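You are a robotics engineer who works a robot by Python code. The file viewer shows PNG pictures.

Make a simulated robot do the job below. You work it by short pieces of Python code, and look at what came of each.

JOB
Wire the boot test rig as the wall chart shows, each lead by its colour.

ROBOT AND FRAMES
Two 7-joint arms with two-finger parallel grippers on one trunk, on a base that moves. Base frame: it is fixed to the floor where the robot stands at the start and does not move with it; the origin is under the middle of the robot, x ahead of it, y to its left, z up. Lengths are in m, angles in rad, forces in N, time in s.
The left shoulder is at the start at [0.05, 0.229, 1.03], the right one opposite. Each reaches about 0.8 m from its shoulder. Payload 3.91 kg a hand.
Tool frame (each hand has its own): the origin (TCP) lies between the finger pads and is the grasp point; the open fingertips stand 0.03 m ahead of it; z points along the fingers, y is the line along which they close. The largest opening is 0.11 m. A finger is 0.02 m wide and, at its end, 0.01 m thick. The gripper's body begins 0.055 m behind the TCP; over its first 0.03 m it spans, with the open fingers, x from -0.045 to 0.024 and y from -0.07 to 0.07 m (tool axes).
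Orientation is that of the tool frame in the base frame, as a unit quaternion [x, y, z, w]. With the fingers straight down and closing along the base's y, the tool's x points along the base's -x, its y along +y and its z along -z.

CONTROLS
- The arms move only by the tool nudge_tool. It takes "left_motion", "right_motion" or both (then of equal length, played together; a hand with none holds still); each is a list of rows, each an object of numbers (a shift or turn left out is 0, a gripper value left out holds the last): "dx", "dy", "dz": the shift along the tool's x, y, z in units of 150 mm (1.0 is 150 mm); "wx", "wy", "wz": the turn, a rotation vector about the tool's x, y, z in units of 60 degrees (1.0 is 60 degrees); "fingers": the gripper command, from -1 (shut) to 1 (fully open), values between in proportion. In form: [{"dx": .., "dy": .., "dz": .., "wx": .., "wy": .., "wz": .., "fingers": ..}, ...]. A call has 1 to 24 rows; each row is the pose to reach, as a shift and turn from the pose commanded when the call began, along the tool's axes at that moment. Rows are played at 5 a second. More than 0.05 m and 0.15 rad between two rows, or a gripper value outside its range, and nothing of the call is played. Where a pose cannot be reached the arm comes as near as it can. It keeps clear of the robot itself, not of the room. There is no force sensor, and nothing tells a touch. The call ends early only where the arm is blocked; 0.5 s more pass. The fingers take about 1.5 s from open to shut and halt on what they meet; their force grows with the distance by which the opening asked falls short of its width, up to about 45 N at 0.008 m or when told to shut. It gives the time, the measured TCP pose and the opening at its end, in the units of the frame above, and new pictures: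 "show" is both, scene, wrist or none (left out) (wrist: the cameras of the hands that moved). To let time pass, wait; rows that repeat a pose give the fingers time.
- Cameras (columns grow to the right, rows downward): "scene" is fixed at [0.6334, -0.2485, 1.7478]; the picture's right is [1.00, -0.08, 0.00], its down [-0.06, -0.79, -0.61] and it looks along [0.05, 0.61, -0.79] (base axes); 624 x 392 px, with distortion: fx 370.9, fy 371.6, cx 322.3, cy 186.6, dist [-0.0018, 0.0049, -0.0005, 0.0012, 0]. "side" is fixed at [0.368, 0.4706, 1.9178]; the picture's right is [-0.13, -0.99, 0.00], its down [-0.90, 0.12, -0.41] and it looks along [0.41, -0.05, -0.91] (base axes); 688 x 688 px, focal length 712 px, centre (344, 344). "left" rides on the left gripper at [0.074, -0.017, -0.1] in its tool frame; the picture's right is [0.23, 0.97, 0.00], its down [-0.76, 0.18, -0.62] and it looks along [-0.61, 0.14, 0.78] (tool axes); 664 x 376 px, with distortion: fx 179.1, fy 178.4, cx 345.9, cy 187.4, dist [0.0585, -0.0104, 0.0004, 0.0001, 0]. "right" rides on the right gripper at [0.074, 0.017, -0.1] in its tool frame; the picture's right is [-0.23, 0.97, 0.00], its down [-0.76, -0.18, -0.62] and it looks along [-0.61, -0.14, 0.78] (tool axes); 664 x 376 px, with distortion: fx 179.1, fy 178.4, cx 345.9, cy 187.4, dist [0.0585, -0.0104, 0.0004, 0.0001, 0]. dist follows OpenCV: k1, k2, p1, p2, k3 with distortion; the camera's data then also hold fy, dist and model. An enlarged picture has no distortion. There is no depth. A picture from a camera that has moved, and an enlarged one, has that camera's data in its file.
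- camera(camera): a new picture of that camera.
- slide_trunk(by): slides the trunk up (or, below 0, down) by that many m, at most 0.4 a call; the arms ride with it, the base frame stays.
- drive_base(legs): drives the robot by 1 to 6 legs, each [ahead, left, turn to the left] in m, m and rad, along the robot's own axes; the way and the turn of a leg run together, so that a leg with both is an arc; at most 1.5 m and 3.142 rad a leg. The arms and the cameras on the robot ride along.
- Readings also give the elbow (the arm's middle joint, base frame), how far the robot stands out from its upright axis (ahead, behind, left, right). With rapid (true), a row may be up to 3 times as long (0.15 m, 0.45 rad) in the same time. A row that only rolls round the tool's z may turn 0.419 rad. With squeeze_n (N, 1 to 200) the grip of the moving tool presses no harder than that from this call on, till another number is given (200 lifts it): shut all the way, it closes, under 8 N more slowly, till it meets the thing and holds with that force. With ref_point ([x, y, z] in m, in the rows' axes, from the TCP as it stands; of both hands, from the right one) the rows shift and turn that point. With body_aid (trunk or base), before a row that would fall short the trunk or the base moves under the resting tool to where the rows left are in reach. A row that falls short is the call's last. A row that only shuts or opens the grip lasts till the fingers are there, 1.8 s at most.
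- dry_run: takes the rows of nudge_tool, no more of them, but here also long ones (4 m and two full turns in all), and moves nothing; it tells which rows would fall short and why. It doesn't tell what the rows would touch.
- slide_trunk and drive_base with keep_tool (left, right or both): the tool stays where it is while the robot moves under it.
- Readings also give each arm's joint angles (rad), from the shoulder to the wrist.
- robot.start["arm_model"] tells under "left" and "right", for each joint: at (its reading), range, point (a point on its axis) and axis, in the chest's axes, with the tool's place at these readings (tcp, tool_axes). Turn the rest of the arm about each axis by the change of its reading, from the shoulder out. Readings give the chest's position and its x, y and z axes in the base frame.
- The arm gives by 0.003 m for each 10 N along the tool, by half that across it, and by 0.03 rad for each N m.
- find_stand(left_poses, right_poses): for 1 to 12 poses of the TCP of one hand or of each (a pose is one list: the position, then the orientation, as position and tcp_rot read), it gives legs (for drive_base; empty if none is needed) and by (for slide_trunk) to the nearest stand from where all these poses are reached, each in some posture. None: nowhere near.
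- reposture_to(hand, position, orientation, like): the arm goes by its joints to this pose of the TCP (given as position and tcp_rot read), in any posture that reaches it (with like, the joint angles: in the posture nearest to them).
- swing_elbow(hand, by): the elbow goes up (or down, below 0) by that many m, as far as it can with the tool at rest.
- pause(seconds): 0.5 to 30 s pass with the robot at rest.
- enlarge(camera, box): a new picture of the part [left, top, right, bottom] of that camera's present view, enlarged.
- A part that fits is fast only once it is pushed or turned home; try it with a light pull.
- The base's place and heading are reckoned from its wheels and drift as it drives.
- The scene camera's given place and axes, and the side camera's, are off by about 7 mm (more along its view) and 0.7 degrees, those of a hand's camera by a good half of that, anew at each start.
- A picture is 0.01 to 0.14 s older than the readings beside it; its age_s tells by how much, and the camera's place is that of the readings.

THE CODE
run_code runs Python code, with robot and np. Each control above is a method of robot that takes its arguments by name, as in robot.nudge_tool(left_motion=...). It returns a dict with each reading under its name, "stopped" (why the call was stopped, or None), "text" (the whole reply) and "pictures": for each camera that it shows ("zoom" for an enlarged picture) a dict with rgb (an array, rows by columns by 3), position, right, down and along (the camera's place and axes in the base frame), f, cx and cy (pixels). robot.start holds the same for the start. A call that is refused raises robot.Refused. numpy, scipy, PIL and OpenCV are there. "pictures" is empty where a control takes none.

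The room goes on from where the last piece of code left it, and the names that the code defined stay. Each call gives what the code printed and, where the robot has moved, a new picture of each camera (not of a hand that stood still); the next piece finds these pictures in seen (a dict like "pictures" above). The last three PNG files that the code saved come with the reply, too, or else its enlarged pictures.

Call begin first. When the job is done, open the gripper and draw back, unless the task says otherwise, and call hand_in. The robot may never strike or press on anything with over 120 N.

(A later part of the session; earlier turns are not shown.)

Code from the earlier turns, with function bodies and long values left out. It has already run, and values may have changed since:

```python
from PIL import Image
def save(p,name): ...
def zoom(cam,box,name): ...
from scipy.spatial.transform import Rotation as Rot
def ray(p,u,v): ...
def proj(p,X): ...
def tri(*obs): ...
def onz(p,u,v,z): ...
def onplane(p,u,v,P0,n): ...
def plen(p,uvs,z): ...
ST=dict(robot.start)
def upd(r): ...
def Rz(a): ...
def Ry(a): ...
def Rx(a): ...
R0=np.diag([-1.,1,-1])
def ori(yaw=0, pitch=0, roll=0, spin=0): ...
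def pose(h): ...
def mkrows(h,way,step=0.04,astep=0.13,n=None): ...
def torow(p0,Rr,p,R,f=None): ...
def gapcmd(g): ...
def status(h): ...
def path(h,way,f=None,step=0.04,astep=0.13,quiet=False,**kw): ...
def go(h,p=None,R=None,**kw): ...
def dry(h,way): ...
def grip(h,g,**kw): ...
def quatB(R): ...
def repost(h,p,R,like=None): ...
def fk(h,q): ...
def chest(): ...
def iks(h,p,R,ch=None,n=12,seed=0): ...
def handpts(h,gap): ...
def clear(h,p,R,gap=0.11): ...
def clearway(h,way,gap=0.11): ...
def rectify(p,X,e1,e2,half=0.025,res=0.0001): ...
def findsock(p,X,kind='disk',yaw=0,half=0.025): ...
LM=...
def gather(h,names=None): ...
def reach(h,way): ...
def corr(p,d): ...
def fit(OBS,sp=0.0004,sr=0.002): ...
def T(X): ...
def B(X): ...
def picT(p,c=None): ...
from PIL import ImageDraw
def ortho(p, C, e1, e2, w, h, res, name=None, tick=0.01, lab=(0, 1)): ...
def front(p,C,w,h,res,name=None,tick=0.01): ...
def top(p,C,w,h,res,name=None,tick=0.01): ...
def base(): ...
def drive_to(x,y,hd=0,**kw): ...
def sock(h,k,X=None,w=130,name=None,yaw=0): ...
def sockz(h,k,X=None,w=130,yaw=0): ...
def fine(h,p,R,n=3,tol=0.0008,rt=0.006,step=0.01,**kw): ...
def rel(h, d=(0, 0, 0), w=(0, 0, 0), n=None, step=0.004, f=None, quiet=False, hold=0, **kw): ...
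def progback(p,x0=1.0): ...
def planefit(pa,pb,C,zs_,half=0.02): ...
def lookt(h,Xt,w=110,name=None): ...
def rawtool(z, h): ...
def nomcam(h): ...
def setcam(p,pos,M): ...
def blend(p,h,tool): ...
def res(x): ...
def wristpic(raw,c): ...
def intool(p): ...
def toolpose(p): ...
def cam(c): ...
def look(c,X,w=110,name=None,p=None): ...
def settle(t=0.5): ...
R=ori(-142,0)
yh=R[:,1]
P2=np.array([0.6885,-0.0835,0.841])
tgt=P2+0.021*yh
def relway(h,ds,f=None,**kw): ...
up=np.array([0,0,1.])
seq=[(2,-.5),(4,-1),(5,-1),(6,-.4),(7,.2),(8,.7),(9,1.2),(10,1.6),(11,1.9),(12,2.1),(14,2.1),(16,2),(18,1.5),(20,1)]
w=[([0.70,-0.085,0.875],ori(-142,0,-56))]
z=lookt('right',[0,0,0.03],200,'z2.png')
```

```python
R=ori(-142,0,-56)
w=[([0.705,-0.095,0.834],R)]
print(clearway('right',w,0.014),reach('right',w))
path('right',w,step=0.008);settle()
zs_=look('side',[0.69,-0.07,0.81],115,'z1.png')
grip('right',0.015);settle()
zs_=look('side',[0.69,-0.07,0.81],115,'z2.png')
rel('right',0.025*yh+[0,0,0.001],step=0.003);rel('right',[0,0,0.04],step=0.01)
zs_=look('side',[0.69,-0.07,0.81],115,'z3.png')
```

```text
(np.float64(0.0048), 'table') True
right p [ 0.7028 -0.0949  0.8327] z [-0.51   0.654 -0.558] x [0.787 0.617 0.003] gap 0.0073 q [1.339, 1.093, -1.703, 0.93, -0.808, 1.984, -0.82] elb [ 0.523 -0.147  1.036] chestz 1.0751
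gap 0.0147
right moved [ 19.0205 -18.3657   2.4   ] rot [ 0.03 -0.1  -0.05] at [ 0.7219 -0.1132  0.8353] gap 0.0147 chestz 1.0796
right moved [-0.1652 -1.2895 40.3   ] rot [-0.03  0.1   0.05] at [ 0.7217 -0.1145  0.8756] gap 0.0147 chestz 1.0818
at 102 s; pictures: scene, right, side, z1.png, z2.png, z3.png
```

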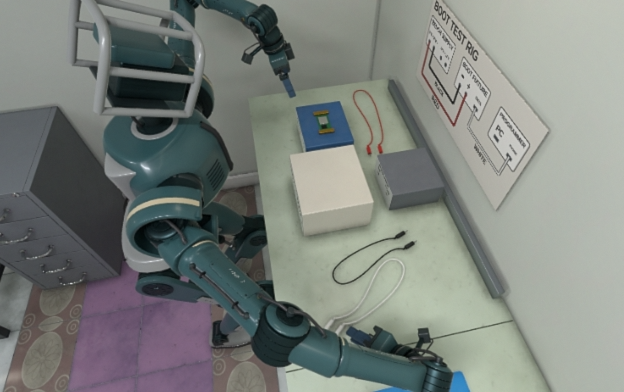

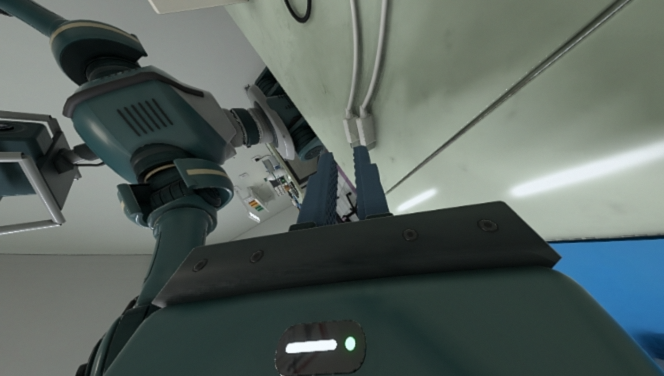

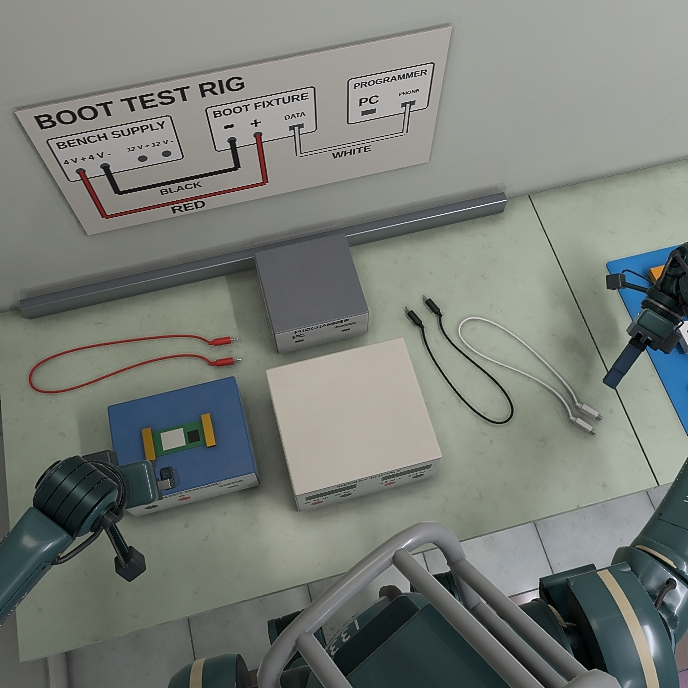

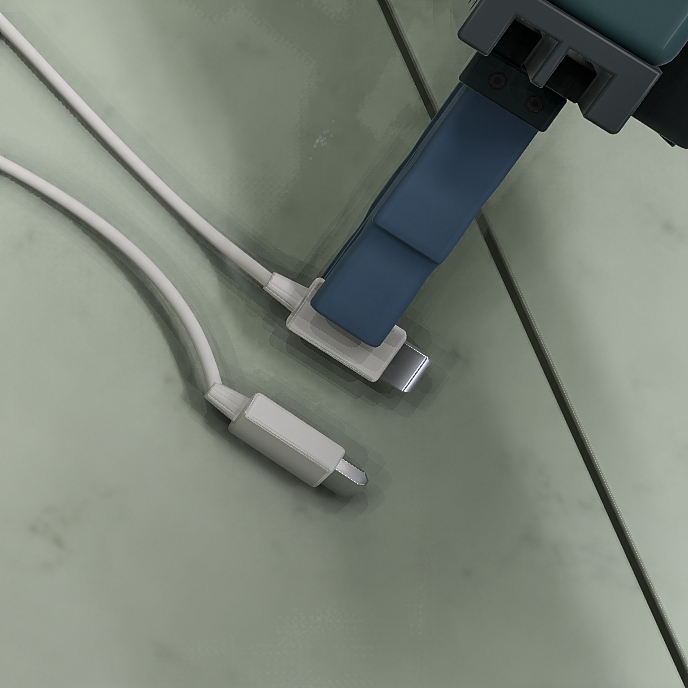

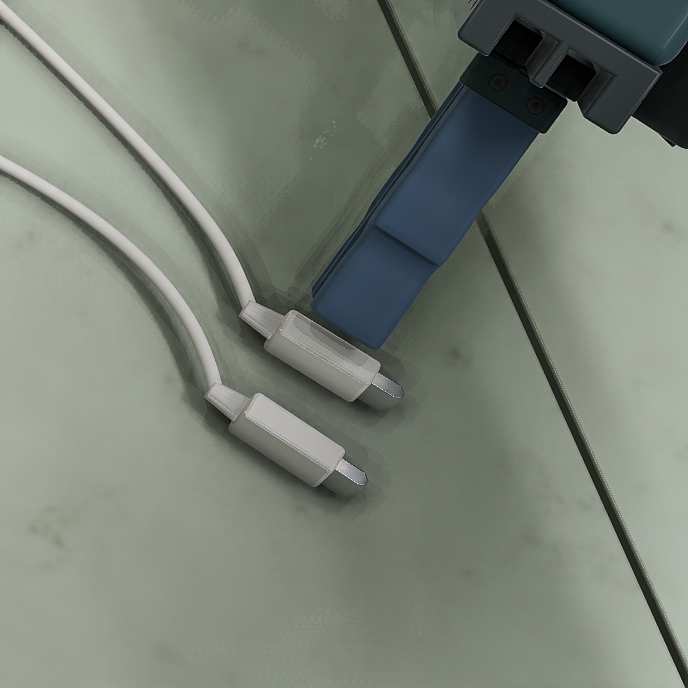

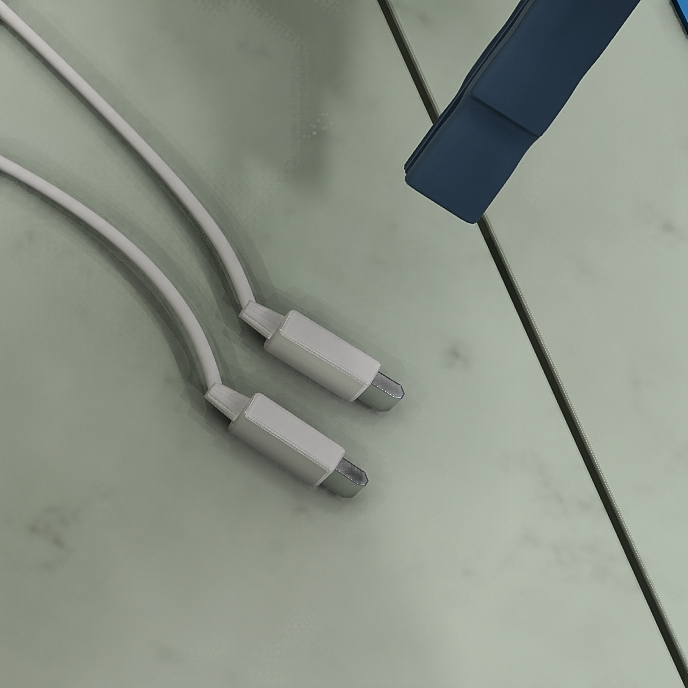

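```python
path('right',[([0.72,-0.10,0.92],ori(-142,0,-30)),([0.70,-0.07,0.92],ori(-142,0,0))],f=gapcmd(0.02))
def hopose(C,yaw,r,pA=-20,pB=0):
    # C: centre of plug body
    RA=ori(yaw,pA,-r);RB=ori(yaw,pB,90-r);a=Rz(yaw)[:,0]
    pa=np.array(C)+0.017*a-0.026*RA[:,2];pb=np.array(C)-0.006*a-0.022*RB[:,2]
    return pa,RA,pb,RB
for C in([0.70,0.16,1.0],[0.72,0.22,1.02]):
  for yaw in(-180,-155,-130):
    for r in(45,65):
        pa,RA,pb,RB=hopose(C,yaw,r)
        oa=iks('right',pa,RA,[0.32,0.25,1.1],n=2);ob=iks('left',pb,RB,[0.32,0.25,1.1],n=3)
        print(C,yaw,r,[(round(a,2),b.round(1)) for a,b,c in oa[:1]],[(round(a,2),b.round(1)) for a,b,c in ob[:1]])
```

```text
right p [ 0.6986 -0.0712  0.9203] z [ 0.004 -0.001 -1.   ] x [0.791 0.612 0.003] gap 0.0205 q [2.138, 1.45, -2.089, 1.941, -1.497, 1.588, -0.192] elb [ 0.422 -0.187  1.101] chestz 1.0815
[0.7, 0.16, 1.0] -180 45 [(np.float64(0.06), array([ 1.4,  1.2, -1.1,  2.5, -1.6,  1. ,  1.5]))] [(np.float64(0.58), array([ 1.6,  0.5, -1.4,  1.9, -1.4,  1. ,  1.4]))]
[0.7, 0.16, 1.0] -180 65 [(np.float64(0.06), array([ 0.9,  1.3, -0.9,  2.5, -1.5,  0.5,  1.2]))] [(np.float64(0.69), array([ 1.8,  0.3, -1.5,  1.8, -1.3,  1.2,  1.5]))]
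[0.7, 0.16, 1.0] -155 45 [(np.float64(0.31), array([ 1.4,  1.1, -1.2,  2.2, -1.1,  1. ,  0.7]))] [(np.float64(0.38), array([ 1.5,  0.4, -1.3,  2.1, -1.9,  1.1,  2.2]))]
[0.7, 0.16, 1.0] -155 65 [(np.float64(0.39), array([ 1. ,  1.2, -1. ,  2.1, -0.8,  0.9,  0.4]))] [(np.float64(0.63), array([ 1.9,  0.3, -1.6,  1.9, -1.5,  1.2,  2.1]))]
[0.7, 0.16, 1.0] -130 45 [(np.float64(0.6), array([ 1.5,  1. , -1.4,  1.9, -0.8,  1.3,  0.2]))] [(np.float64(0.26), array([ 1.5,  0.3, -1.3,  2.2, -2.2,  1.5,  2.7]))]
[0.7, 0.16, 1.0] -130 65 [(np.float64(0.67), array([ 1.4,  1. , -1.3,  1.8, -0.5,  1.3,  0. ]))] [(np.float64(0.35), array([ 2. ,  0.2, -1.6,  1.9, -1.6,  1.2,  2.7]))]
[0.72, 0.22, 1.02] -180 45 [(np.float64(0.16), array([ 1.5,  0.9, -1.3,  2.3, -1.7,  1. ,  1.7]))] [(np.float64(0.58), array([ 1.6,  0.6, -1.3,  1.9, -1.3,  1. ,  1.3]))]
[0.72, 0.22, 1.02] -180 65 [(np.float64(0.12), array([ 1. ,  1. , -0.9,  2.4, -1.8,  0.7,  1.5]))] [(np.float64(0.71), array([ 1.8,  0.5, -1.5,  1.8, -1.2,  1.2,  1.4]))]
[0.72, 0.22, 1.02] -155 45 [(np.float64(0.4), array([ 1.5,  0.9, -1.3,  2.1, -1.2,  1. ,  0.9]))] [(np.float64(0.36), array([ 1.6,  0.6, -1.3,  2.2, -1.7,  1. ,  2. ]))]
[0.72, 0.22, 1.02] -155 65 [(np.float64(0.44), array([ 1.2,  1. , -1.1,  2.1, -0.9,  0.9,  0.6]))] [(np.float64(0.58), array([ 1.9,  0.5, -1.6,  1.9, -1.4,  1.2,  1.9]))]
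[0.72, 0.22, 1.02] -130 45 [(np.float64(0.7), array([ 1.6,  0.8, -1.4,  1.8, -0.8,  1.3,  0.3]))] [(np.float64(0.25), array([ 1.5,  0.5, -1.3,  2.3, -2.1,  1.4,  2.6]))]
[0.72, 0.22, 1.02] -130 65 [(np.float64(0.74), array([ 1.4,  0.8, -1.3,  1.7, -0.6,  1.3,  0.1]))] [(np.float64(0.49), array([ 2. ,  0.4, -1.6,  2. , -1.5,  1.2,  2.5]))]
at 104 s; pictures: scene, right, side
```

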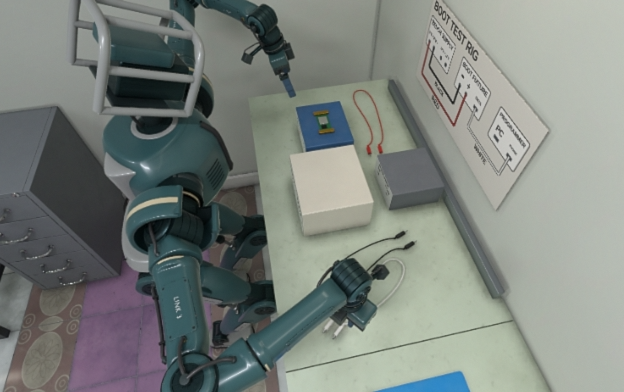

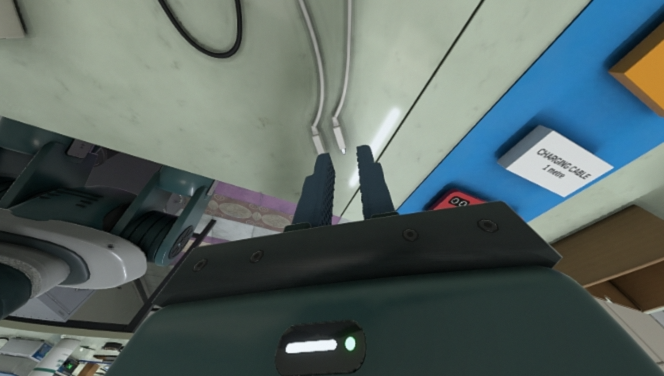

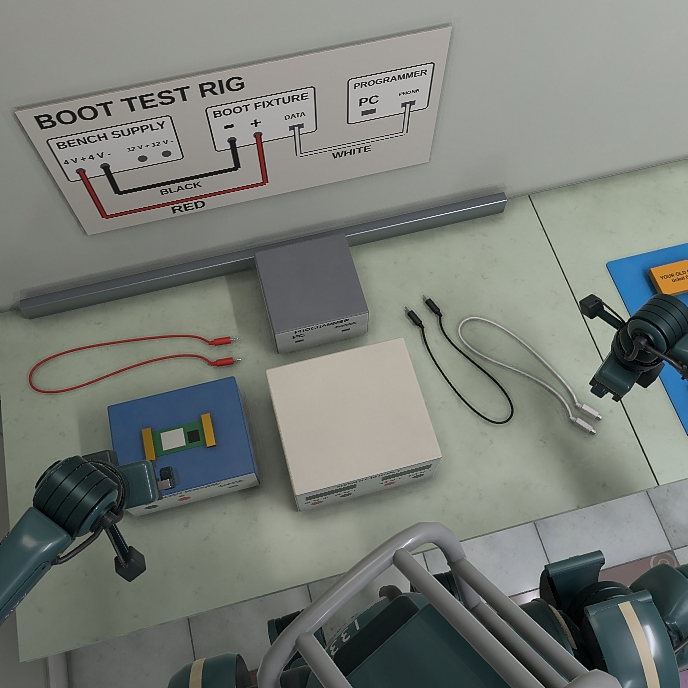

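```python
drive_to(0.32,0.25)
upd(robot.slide_trunk(by=0.02));settle()
for k in('f+','f-','data'):
    s=sockz('left',k);print(k,None if s is None else s-LM[k])
w=[([0.665,-0.055,0.89],ori(-142,-20,0))]
print(clearway('right',w,0.02),reach('right',w))
path('right',w,f=gapcmd(0.04));settle()
z=look('right',[0.665,-0.055,0.812],110,'z2.png');top(z,[0.665,-0.06,0.8145],0.09,0.08,0.00012,'z1.png',0.005)
```

```text
[ 0.3231  0.2533 -0.0034] [0.472, 0.295, 0.571, 0.597]
f+ [ 0.0002 -0.0007  0.0001]
f- [ 0.0002 -0.0008  0.0002]
data [ 0.0003 -0.0008  0.0001]
(np.float64(0.0591), 'table') True
right p [ 0.6654 -0.0552  0.8897] z [ 0.267  0.21  -0.94 ] x [0.74 0.58 0.34] gap 0.0405 q [1.99, 1.581, -2.112, 2.351, -1.7, 1.14, 0.115] elb [ 0.387 -0.29   1.093] chestz 1.1
at 109 s; pictures: scene, right, left, side, z2.png, z1.png
```

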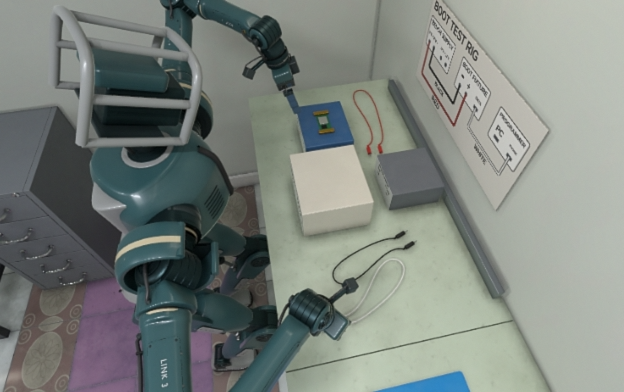

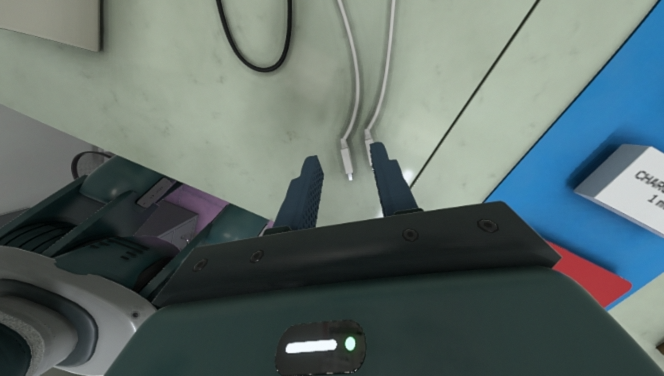

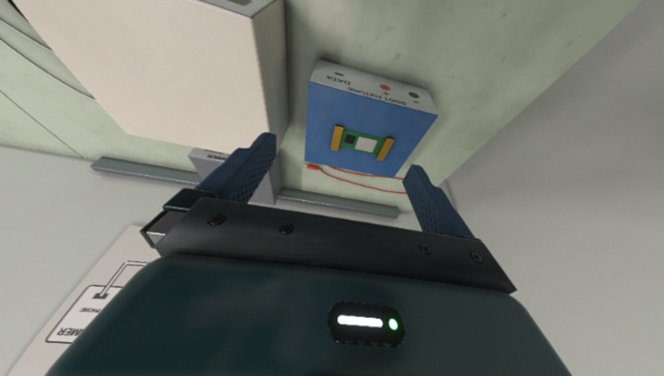

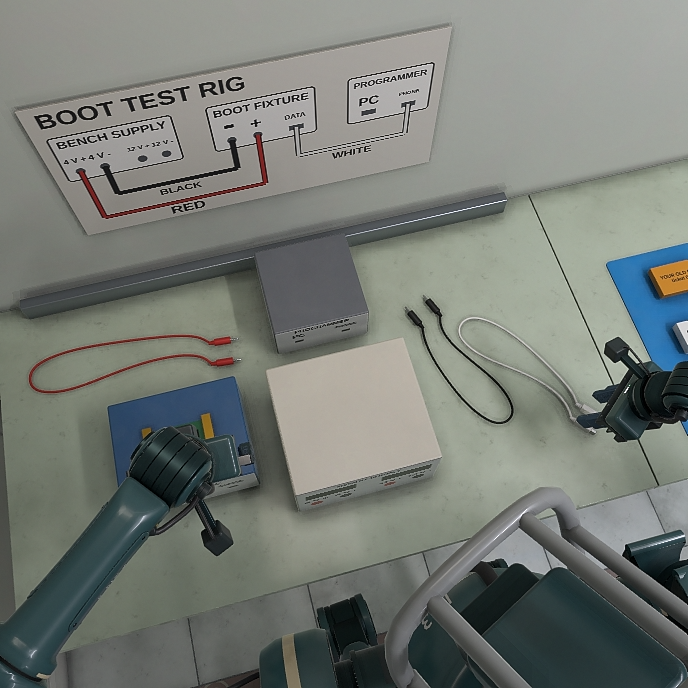

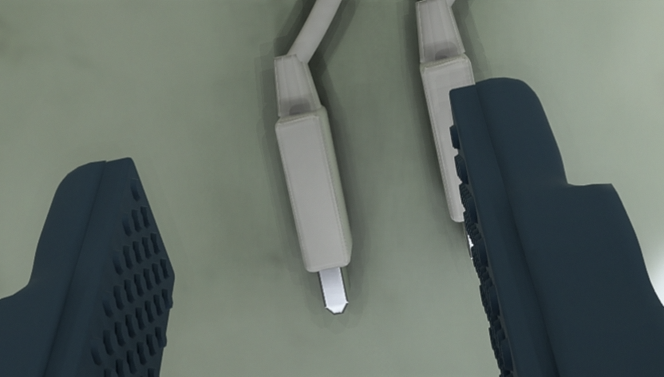

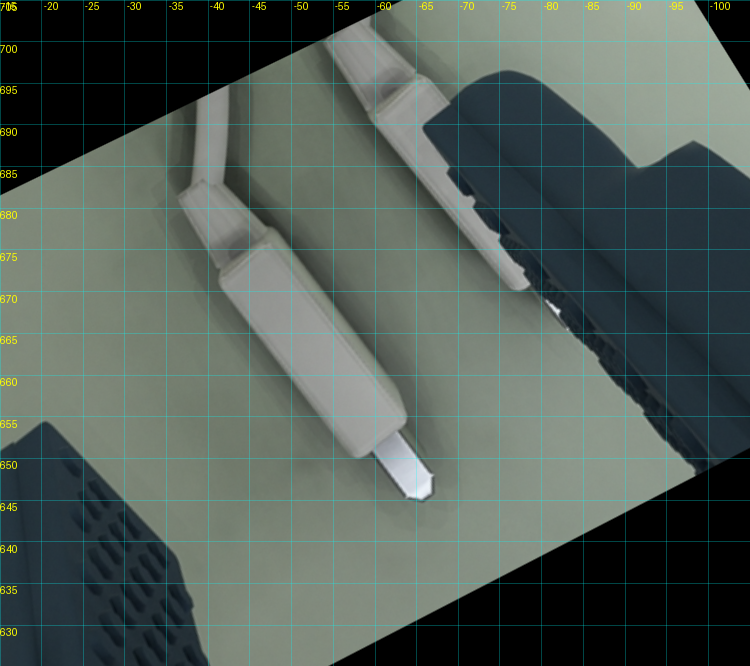

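```python
RA=ori(-143,-20,0);a=Rz(-143)[:,0];yh=RA[:,1]
F=np.array([0.652,-0.0608,0.8336]);tgt=F+0.0092*a-0.0015*yh
go('right',tgt+[0,0,0.025],RA,f=gapcmd(0.018),step=0.02);settle()
fine('right',tgt+[0,0,0.018],RA,n=1);settle()
go('right',tgt,RA,step=0.005);settle()
z=lookt('right',[0,0,0.03],110,'z1.png');print(toolpose(z)[0]-tgt)
zs_=look('side',[0.66,-0.06,0.81],115,'z2.png')
```

```text
right p [ 0.6456 -0.0635  0.8593] z [ 0.277  0.206 -0.938] x [0.749 0.565 0.345] gap 0.0245 q [1.913, 1.67, -2.159, 2.388, -1.815, 1.077, 0.106] elb [ 0.359 -0.287  1.084] chestz 1.1
right p [ 0.6421 -0.0665  0.8523] z [ 0.27   0.206 -0.941] x [0.753 0.563 0.339] gap 0.0179 q [1.895, 1.672, -2.168, 2.379, -1.822, 1.061, 0.096] elb [ 0.36  -0.287  1.083] chestz 1.1
right p [ 0.645  -0.0656  0.8335] z [ 0.276  0.205 -0.939] x [0.751 0.564 0.344] gap 0.0179 q [1.808, 1.637, -2.176, 2.354, -1.895, 0.974, 0.127] elb [ 0.368 -0.29   1.089] chestz 1.102
[ 0.0014 -0.0008 -0.0001]
at 113 s; pictures: scene, right, side, z1.png, z2.png
```

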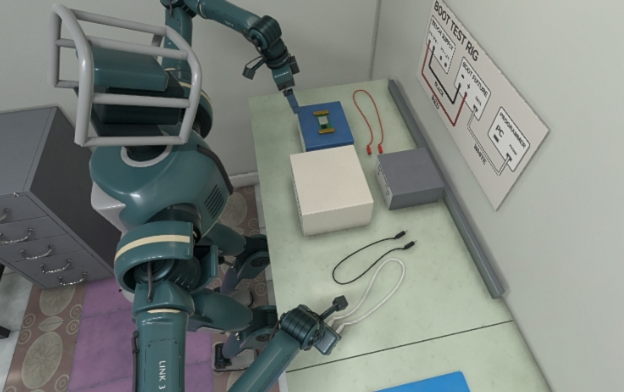

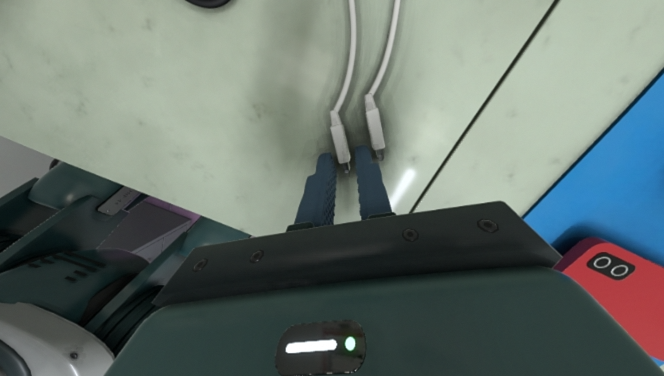

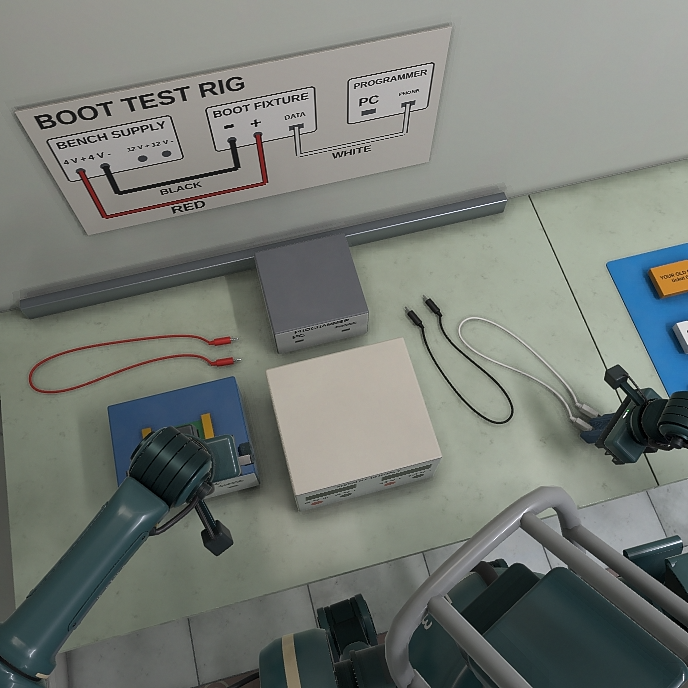

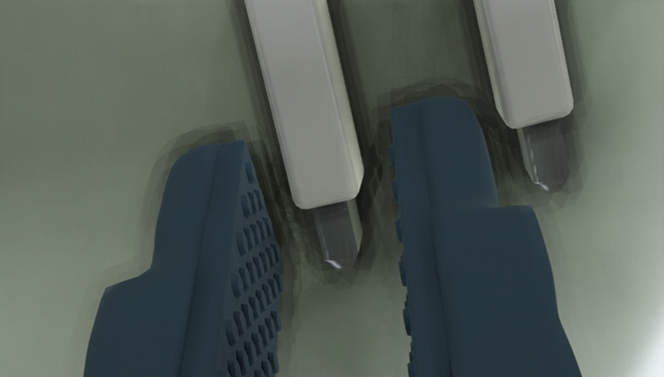

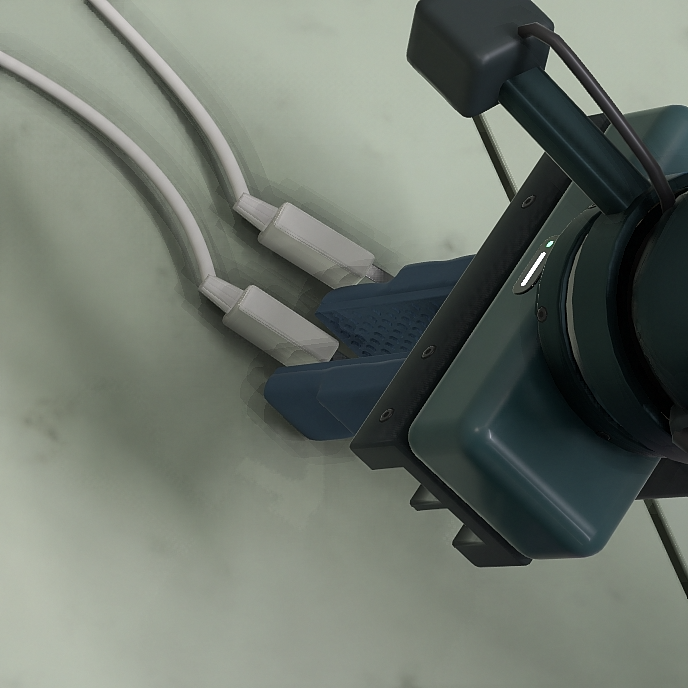

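```python
t_,R_=toolpose(z);print('front top in tool',R_.T@(onz(z,327,203,0.8145)-t_))
grip('right',0.0,squeeze_n=30);settle();print(ST['right_finger_gap'])
rel('right',[0,0,0.06],step=0.01);settle()
zA=lookt('right',[0.015,0,0.032],110,'z1.png')
zs_=look('side',[0.66,-0.06,0.87],115,'z2.png')
```

```text
front top in tool [ 0.0024 -0.0001  0.0211]
gap 0.0073
0.0073
right moved [-2.7773  0.3558 58.7   ] rot [-0.03  0.13 -0.03] at [ 0.6421 -0.0652  0.8925] gap 0.0073 chestz 1.102
at 117 s; pictures: scene, right, side, z1.png, z2.png
```

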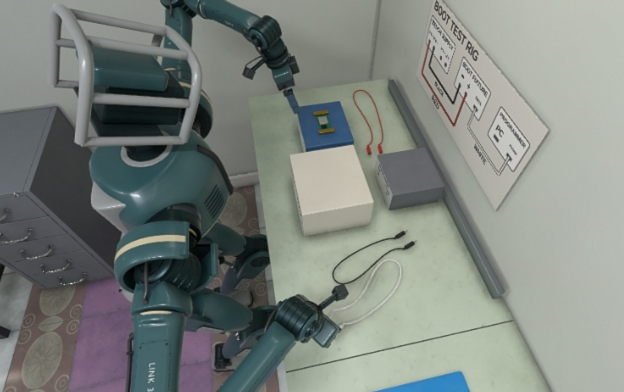

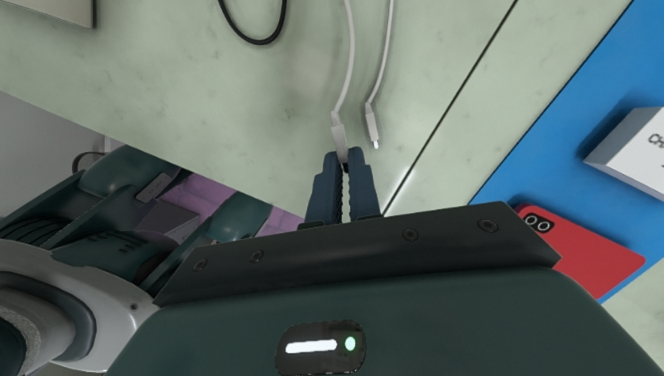

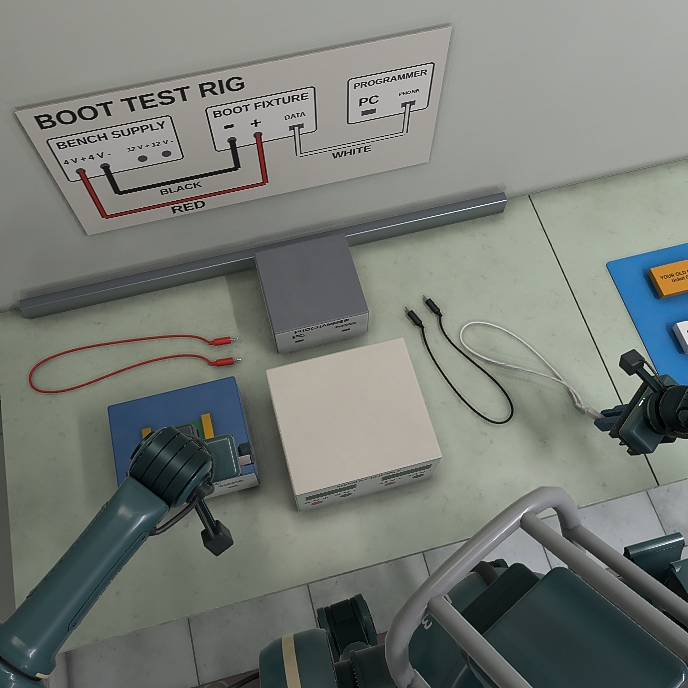

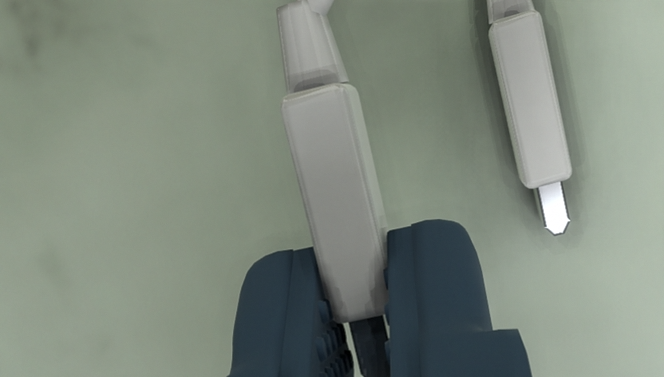

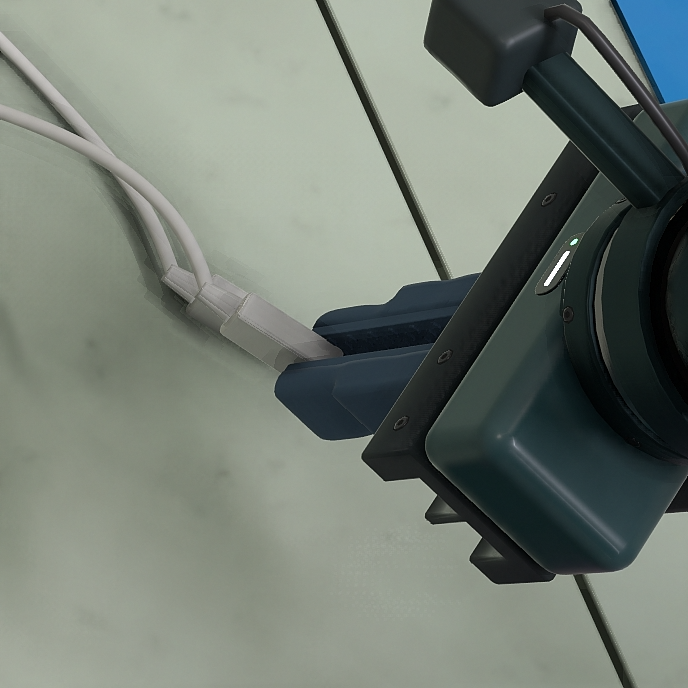

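```python
YH=-155;rH=65
Q=Rz(YH)@Rx(90-rH);RB=Q@R0;RA=ori(YH,-20,-rH)
FH=np.array([0.71,0.17,1.0])   # front centre of plug body
FA=np.array([0,0,0.0277])
pa=FH-RA@FA
pb=FH-0.0205*Q[:,0]-0.022*RB[:,2]
print(pa,pb,RA[:,2],RB[:,2])
wl=[([0.72,0.45,1.08],ori(60,0,0)),([0.73,0.40,1.10],ori(130,0,0)),([0.73,0.34,1.10],ori(205,0,10)),(pb-0.10*RB[:,2]+[0,0.05,0],RB)]
print(clearway('left',wl),reach('left',wl))
wr=[([0.68,0.0,0.95],ori(-145,-20,-20)),(pa,RA)]
print(clearway('right',wr,0.01),reach('right',wr))
```

```text
[0.7114 0.1446 1.011 ] [0.7246 0.1871 1.0199] [-0.0499  0.9164 -0.3971] [ 0.1786 -0.383  -0.9063]
left hand would fall short: row 13, 14, 15 (row 13: joint 2 at its end (1 is at the shoulder); short by 0.012 m and 5.009 rad; another posture of the arm reaches the last pose; with body_aid the robot looks for a place from which the rows are in reach)
(np.float64(0.1215), 'sup') False
(np.float64(0.0666), 'table') True
at 117 s; pictures: scene, side
```

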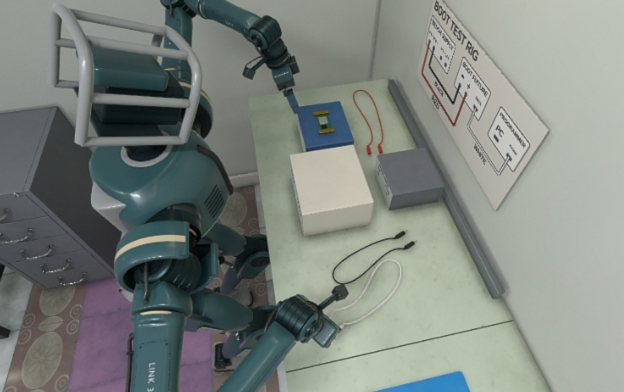

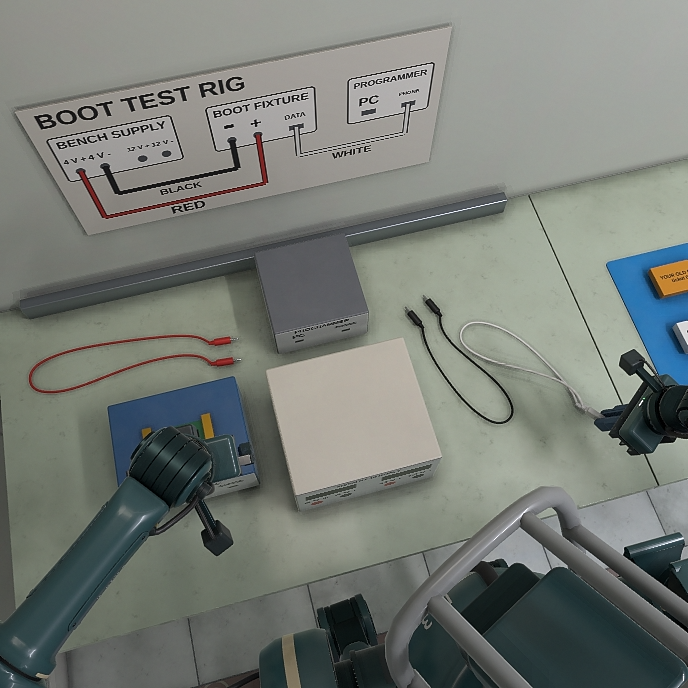

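```python
def safe(h,way,gap=0.11,margin=0.01,**kw):
    for w_ in way:
        c=clearway(h,[w_],gap)
        if c[0]<margin: print('too close',c);return False
        if not reach(h,[w_]): return False
        r=path(h,[w_],quiet=True,**kw)
        if r['stopped']:return False
    status(h);return True
if safe('left',wl,f=gapcmd(0.035)):
    safe('right',wr,0.01,step=0.025,astep=0.1)
settle()
```

```text
left p [0.7044 0.277  1.1103] z [ 0.177 -0.387 -0.905] x [ 0.905  0.425 -0.004] gap 0.0354 q [-0.801, 2.557, 1.307, 1.963, -0.984, 1.08, 1.738] elb [0.574 0.633 1.285] chestz 1.1019
right p [0.7098 0.1437 1.0093] z [-0.051  0.916 -0.399] x [0.983 0.118 0.144] gap 0.0073 q [1.737, 1.127, -1.803, 2.042, -0.464, 0.763, 0.138] elb [ 0.518 -0.249  1.117] chestz 1.0963
at 129 s; pictures: scene, right, left, side
```

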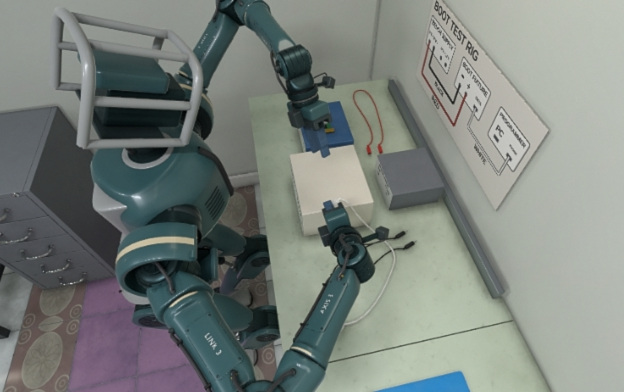

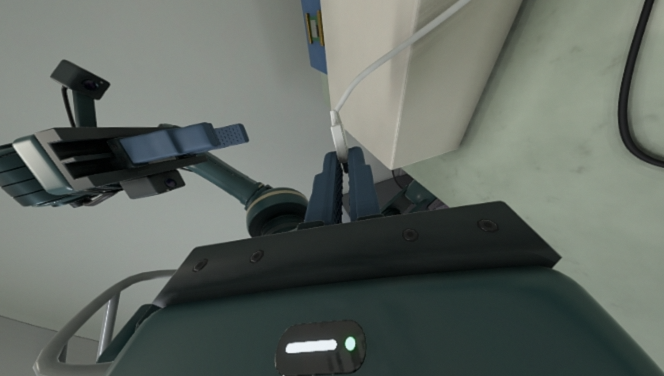

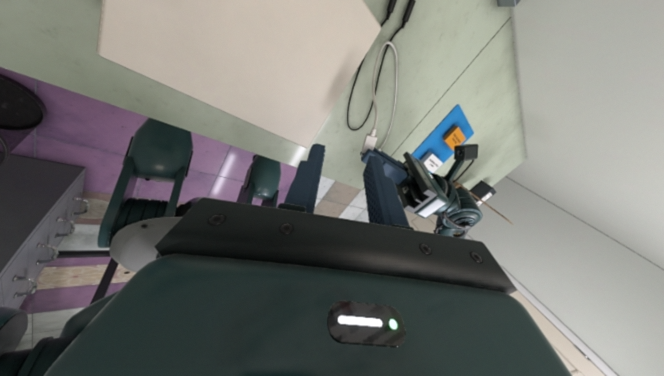

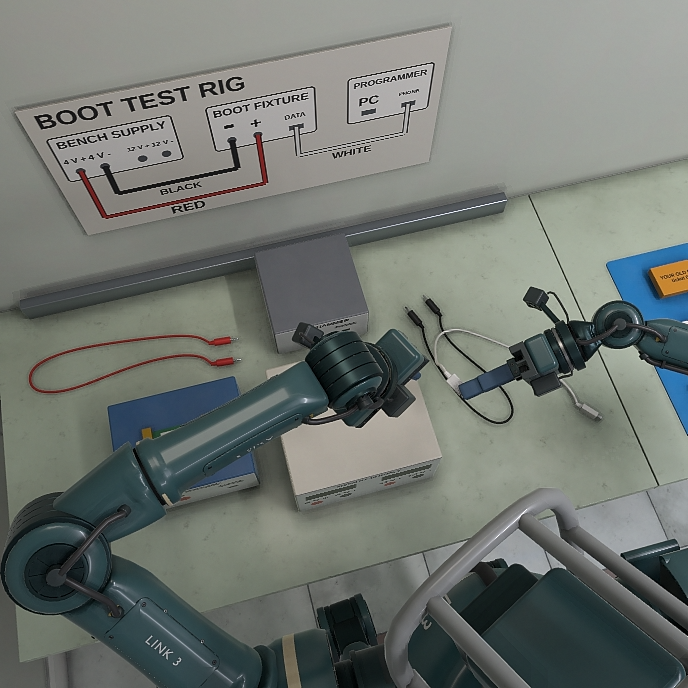

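```python
def boxedges(x0,x1,w,t):
    c=[(x,y,z) for x in(x0,x1) for y in(-w/2,w/2) for z in(-t/2,t/2)]
    return [(c[i],c[j]) for i in range(8) for j in range(i) if sum(abs(np.array(c[i])-c[j])>1e-9)==1]
USB=boxedges(-0.028,0,0.014,0.008)+boxedges(0,0.009,0.011,0.004)
def overlay(p,edges,O,Qm,name,img=None,col=(255,0,0),extra=()):
    I=Image.fromarray((img if img is not None else p)['rgb']);d=ImageDraw.Draw(I)
    for e in edges:
        uv=proj(p,np.array(e)@Qm.T+O);d.line([tuple(uv[0]),tuple(uv[1])],fill=col)
    for X in extra:
        u,v=proj(p,X);d.line([u-6,v,u+6,v],fill=(0,255,0));d.line([u,v-6,u,v+6],fill=(0,255,0))
    if name:I.save(name)
    return I
QA=RA.T@Q   # plug axes in right tool frame
print(reach('left',[(pb-0.03*RB[:,2],RB),(pb,RB)]))
safe('left',[(pb-0.035*RB[:,2],RB)],step=0.02);settle()
zA=lookt('right',[0.012,0,0.03],130);tA,RAm=toolpose(zA);Fw=tA+RAm@FA;Qw=RAm@QA
overlay(zA,USB,Fw,Qw,'z1.png')
zB=look('left',Fw-0.01*Qw[:,0],110);overlay(zB,USB,Fw,Qw,'z2.png')
print(Fw,Qw)
```

```text
left hand would fall short: row 1, 2, 3 (row 1: joint 2 at its end (1 is at the shoulder); short by 0.04 m and 0.0 rad; another posture of the arm reaches the last pose; with body_aid the robot looks for a place from which the rows are in reach)
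False
left hand would fall short: row 1, 2 (row 1: joint 2 at its end (1 is at the shoulder); short by 0.038 m and 0.0 rad; another posture of the arm reaches the last pose; with body_aid the robot looks for a place from which the rows are in reach)
[0.7082 0.1685 0.9979] [[-0.9069  0.3816 -0.1785]
 [-0.4213 -0.8206  0.3862]
 [ 0.0009  0.4254  0.9049]]
at 130 s; pictures: scene, side, z1.png, z2.png
```

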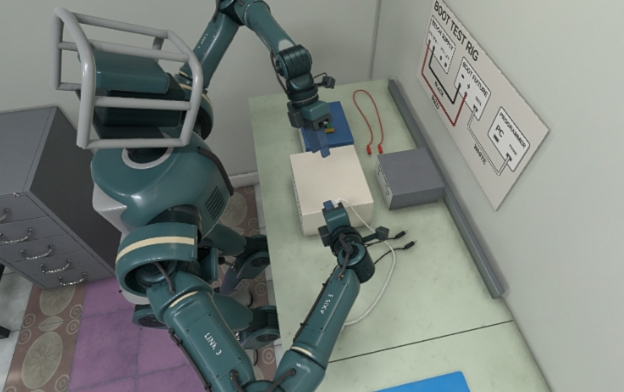

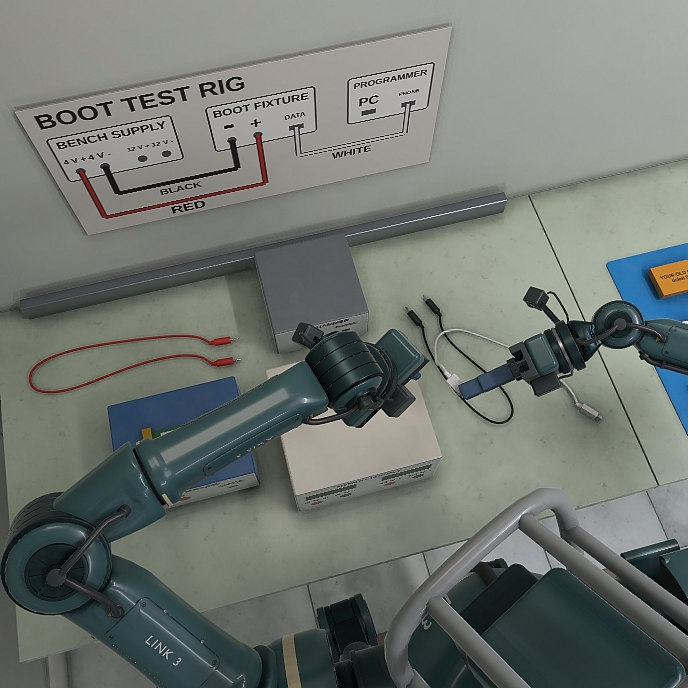

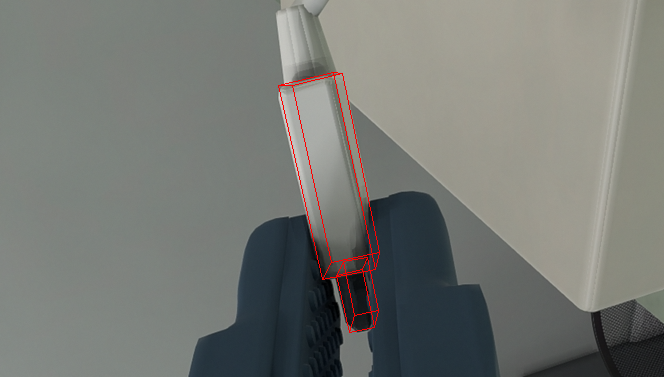

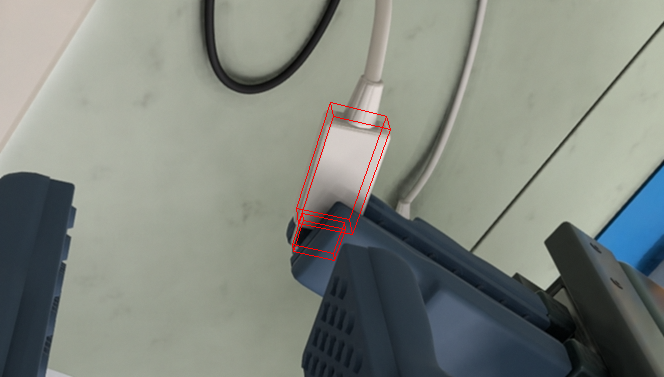

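```python
r=upd(robot.swing_elbow(hand='left',by=-0.15));print(r['text'][:200]);status('left')
print(reach('left',[(pb-0.03*RB[:,2],RB),(pb,RB)]))
```

```text
clock: 131.1
left_position: [0.6633, 0.3644, 1.1099]
left_tcp_rot: [0.937, 0.271, 0.061, 0.21]
left_finger_gap: 0.0354
left_joint angles: [-1.143, 2.539, 1.709, 1.958, -1.222, 1.353, 1.874]
left_elbow
left p [0.7042 0.2772 1.1099] z [ 0.181 -0.387 -0.904] x [0.907 0.422 0.   ] gap 0.0354 q [-1.143, 2.539, 1.709, 1.958, -1.222, 1.353, 1.874] elb [0.615 0.636 1.213] chestz 1.0989
left hand would fall short: row 1, 2, 3 (row 1: joint 2 at its end (1 is at the shoulder); short by 0.04 m and 0.0 rad; another posture of the arm reaches the last pose; with body_aid the robot looks for a place from which the rows are in reach)
False
at 131 s; pictures: scene, side
```

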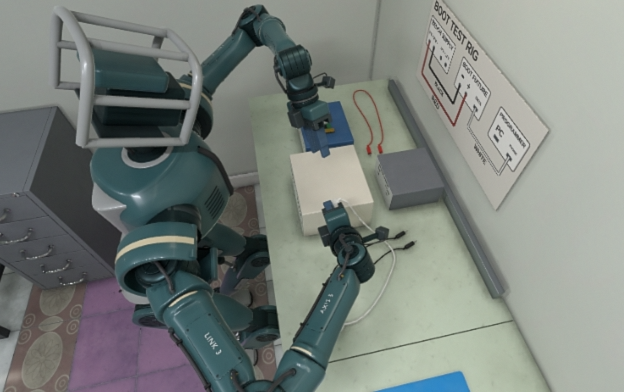

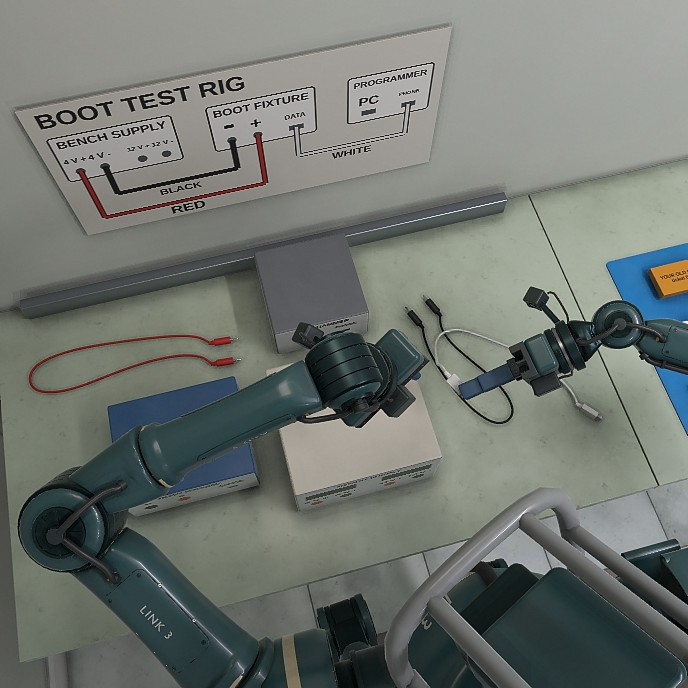

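```python
safe('left',[([0.70,0.52,1.10],RB)])
o=iks('left',[0.70,0.50,1.10],RB,n=10)
for a_,b_,c_ in o:print(round(a_,2),b_.round(2),c_)
like=[b_ for a_,b_,c_ in o if b_[0]>1 and b_[2]<0 and b_[5]>0][0]
repost('left',[0.70,0.50,1.10],RB,like)
print(reach('left',[(pb-0.1*RB[:,2]+[0,0.05,0],RB),(pb-0.03*RB[:,2],RB),(pb,RB)]))
```

```text
left p [0.7005 0.5168 1.1016] z [ 0.181 -0.389 -0.903] x [ 0.907  0.422 -0.   ] gap 0.0354 q [-0.754, 1.852, 1.255, 2.012, -1.002, 1.485, 1.215] elb [0.451 0.772 1.169] chestz 1.0959
0.48 [-0.39  1.97  0.81  2.04  2.25 -1.33 -1.97] [0.4375 0.7595 1.2148]
0.48 [-0.23  2.05  0.6   2.04 -0.81  1.24  1.1 ] [0.4245 0.7494 1.2416]
0.44 [ 1.98  1.26 -1.42  2.04 -1.08  1.56  1.33] [0.4772 0.7685 1.1439]
0.42 [ 1.9   1.26 -1.32  2.04  2.05 -1.59 -1.8 ] [0.4813 0.768  1.1375]
0.0 [ 2.86 -0.4   2.47  2.04 -2.2  -1.38  2.63] [0.4675 0.3696 1.3705]
left p [0.6995 0.4995 1.0988] z [ 0.176 -0.384 -0.907] x [ 0.907  0.421 -0.002] gap 0.0354 q [1.33, 1.196, -0.744, 2.087, -1.241, 1.705, 1.398] elb [0.502 0.764 1.106] chestz 1.1248
True
at 139 s; pictures: scene, left, side
```

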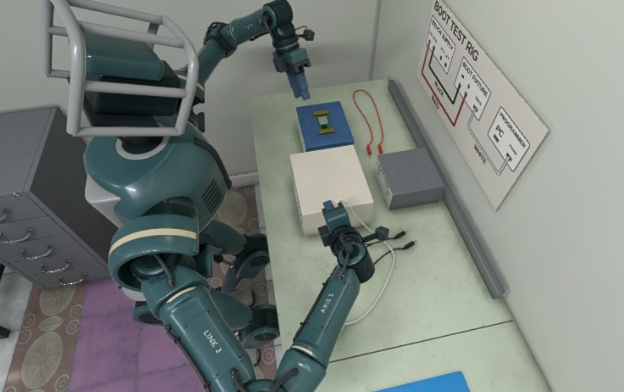

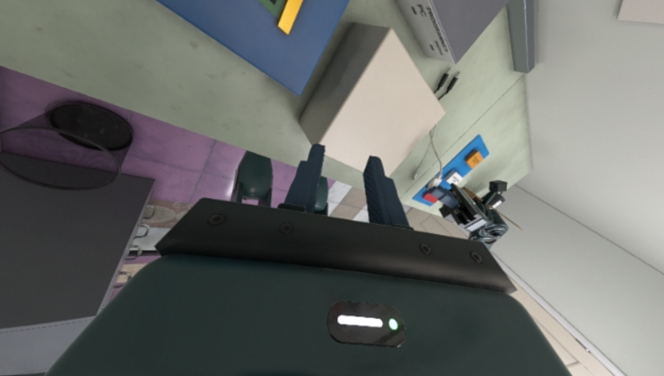

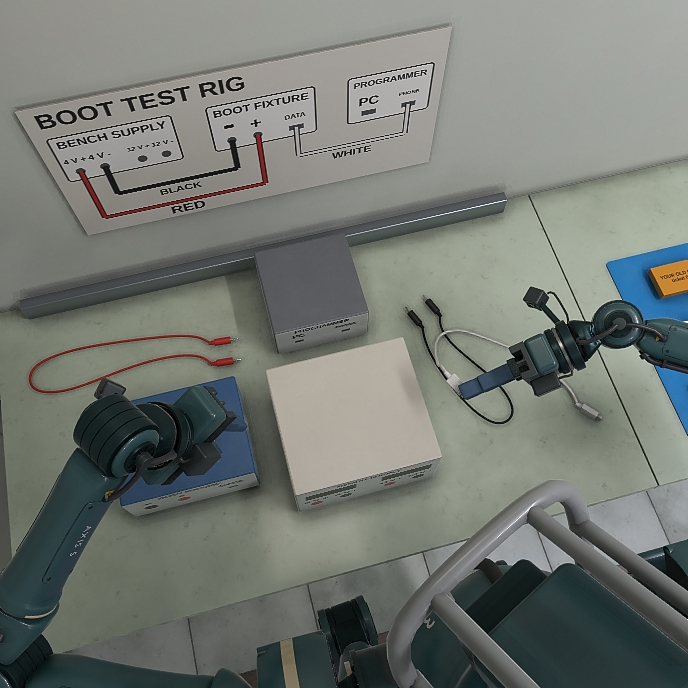

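```python
safe('left',[(pb-0.1*RB[:,2]+[0,0.05,0],RB),(pb-0.05*RB[:,2],RB)],step=0.025,f=gapcmd(0.028));settle()
def hocheck(n1='z1.png',n2='z2.png'):
    zA=lookt('right',[0.005,-0.01,0.025],150);tA,RAm=toolpose(zA);Fw=tA+RAm@FA;Qw=RAm@QA
    zB=look('left',Fw-0.008*Qw[:,0],110);tB,RBm=toolpose(zB)
    corners=[tB+RBm@np.array([xx,s_*ST['left_finger_gap']/2,0.03]) for xx in(-.01,.01) for s_ in(1,-1)]
    overlay(zA,USB,Fw,Qw,n1,extra=corners);overlay(zB,USB,Fw,Qw,n2)
    print('F in B',RBm.T@(Fw-tB),'rot err deg',np.degrees(Rot.from_matrix((Qw@R0)@RBm.T).as_rotvec()))
    return Fw,Qw,zA,zB
Fw,Qw,zA,zB=hocheck()
RB2=Qw@R0;pb2=Fw-0.0208*Qw[:,0]-0.022*RB2[:,2]
go('left',pb2-0.02*RB2[:,2],RB2,step=0.01);settle()
Fw,Qw,zA,zB=hocheck()
```

```text
left p [0.7145 0.2068 1.0639] z [ 0.176 -0.382 -0.907] x [ 0.907  0.421 -0.002] gap 0.0283 q [1.515, 0.305, -1.14, 1.909, -1.676, 1.587, 2.011] elb [0.675 0.555 1.113] chestz 1.1248
F in B [-0.0214  0.0022  0.0737] rot err deg [-0.1517 -0.1757  0.0402]
left p [0.7207 0.1934 1.0369] z [ 0.178 -0.385 -0.905] x [ 0.907  0.421 -0.001] gap 0.0283 q [1.473, 0.279, -1.189, 1.89, -1.738, 1.541, 2.004] elb [0.676 0.546 1.101] chestz 1.1248
F in B [-0.0214 -0.0002  0.043 ] rot err deg [-0.1579 -0.0254  0.0179]
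at 144 s; pictures: scene, left, side, z1.png, z2.png
```

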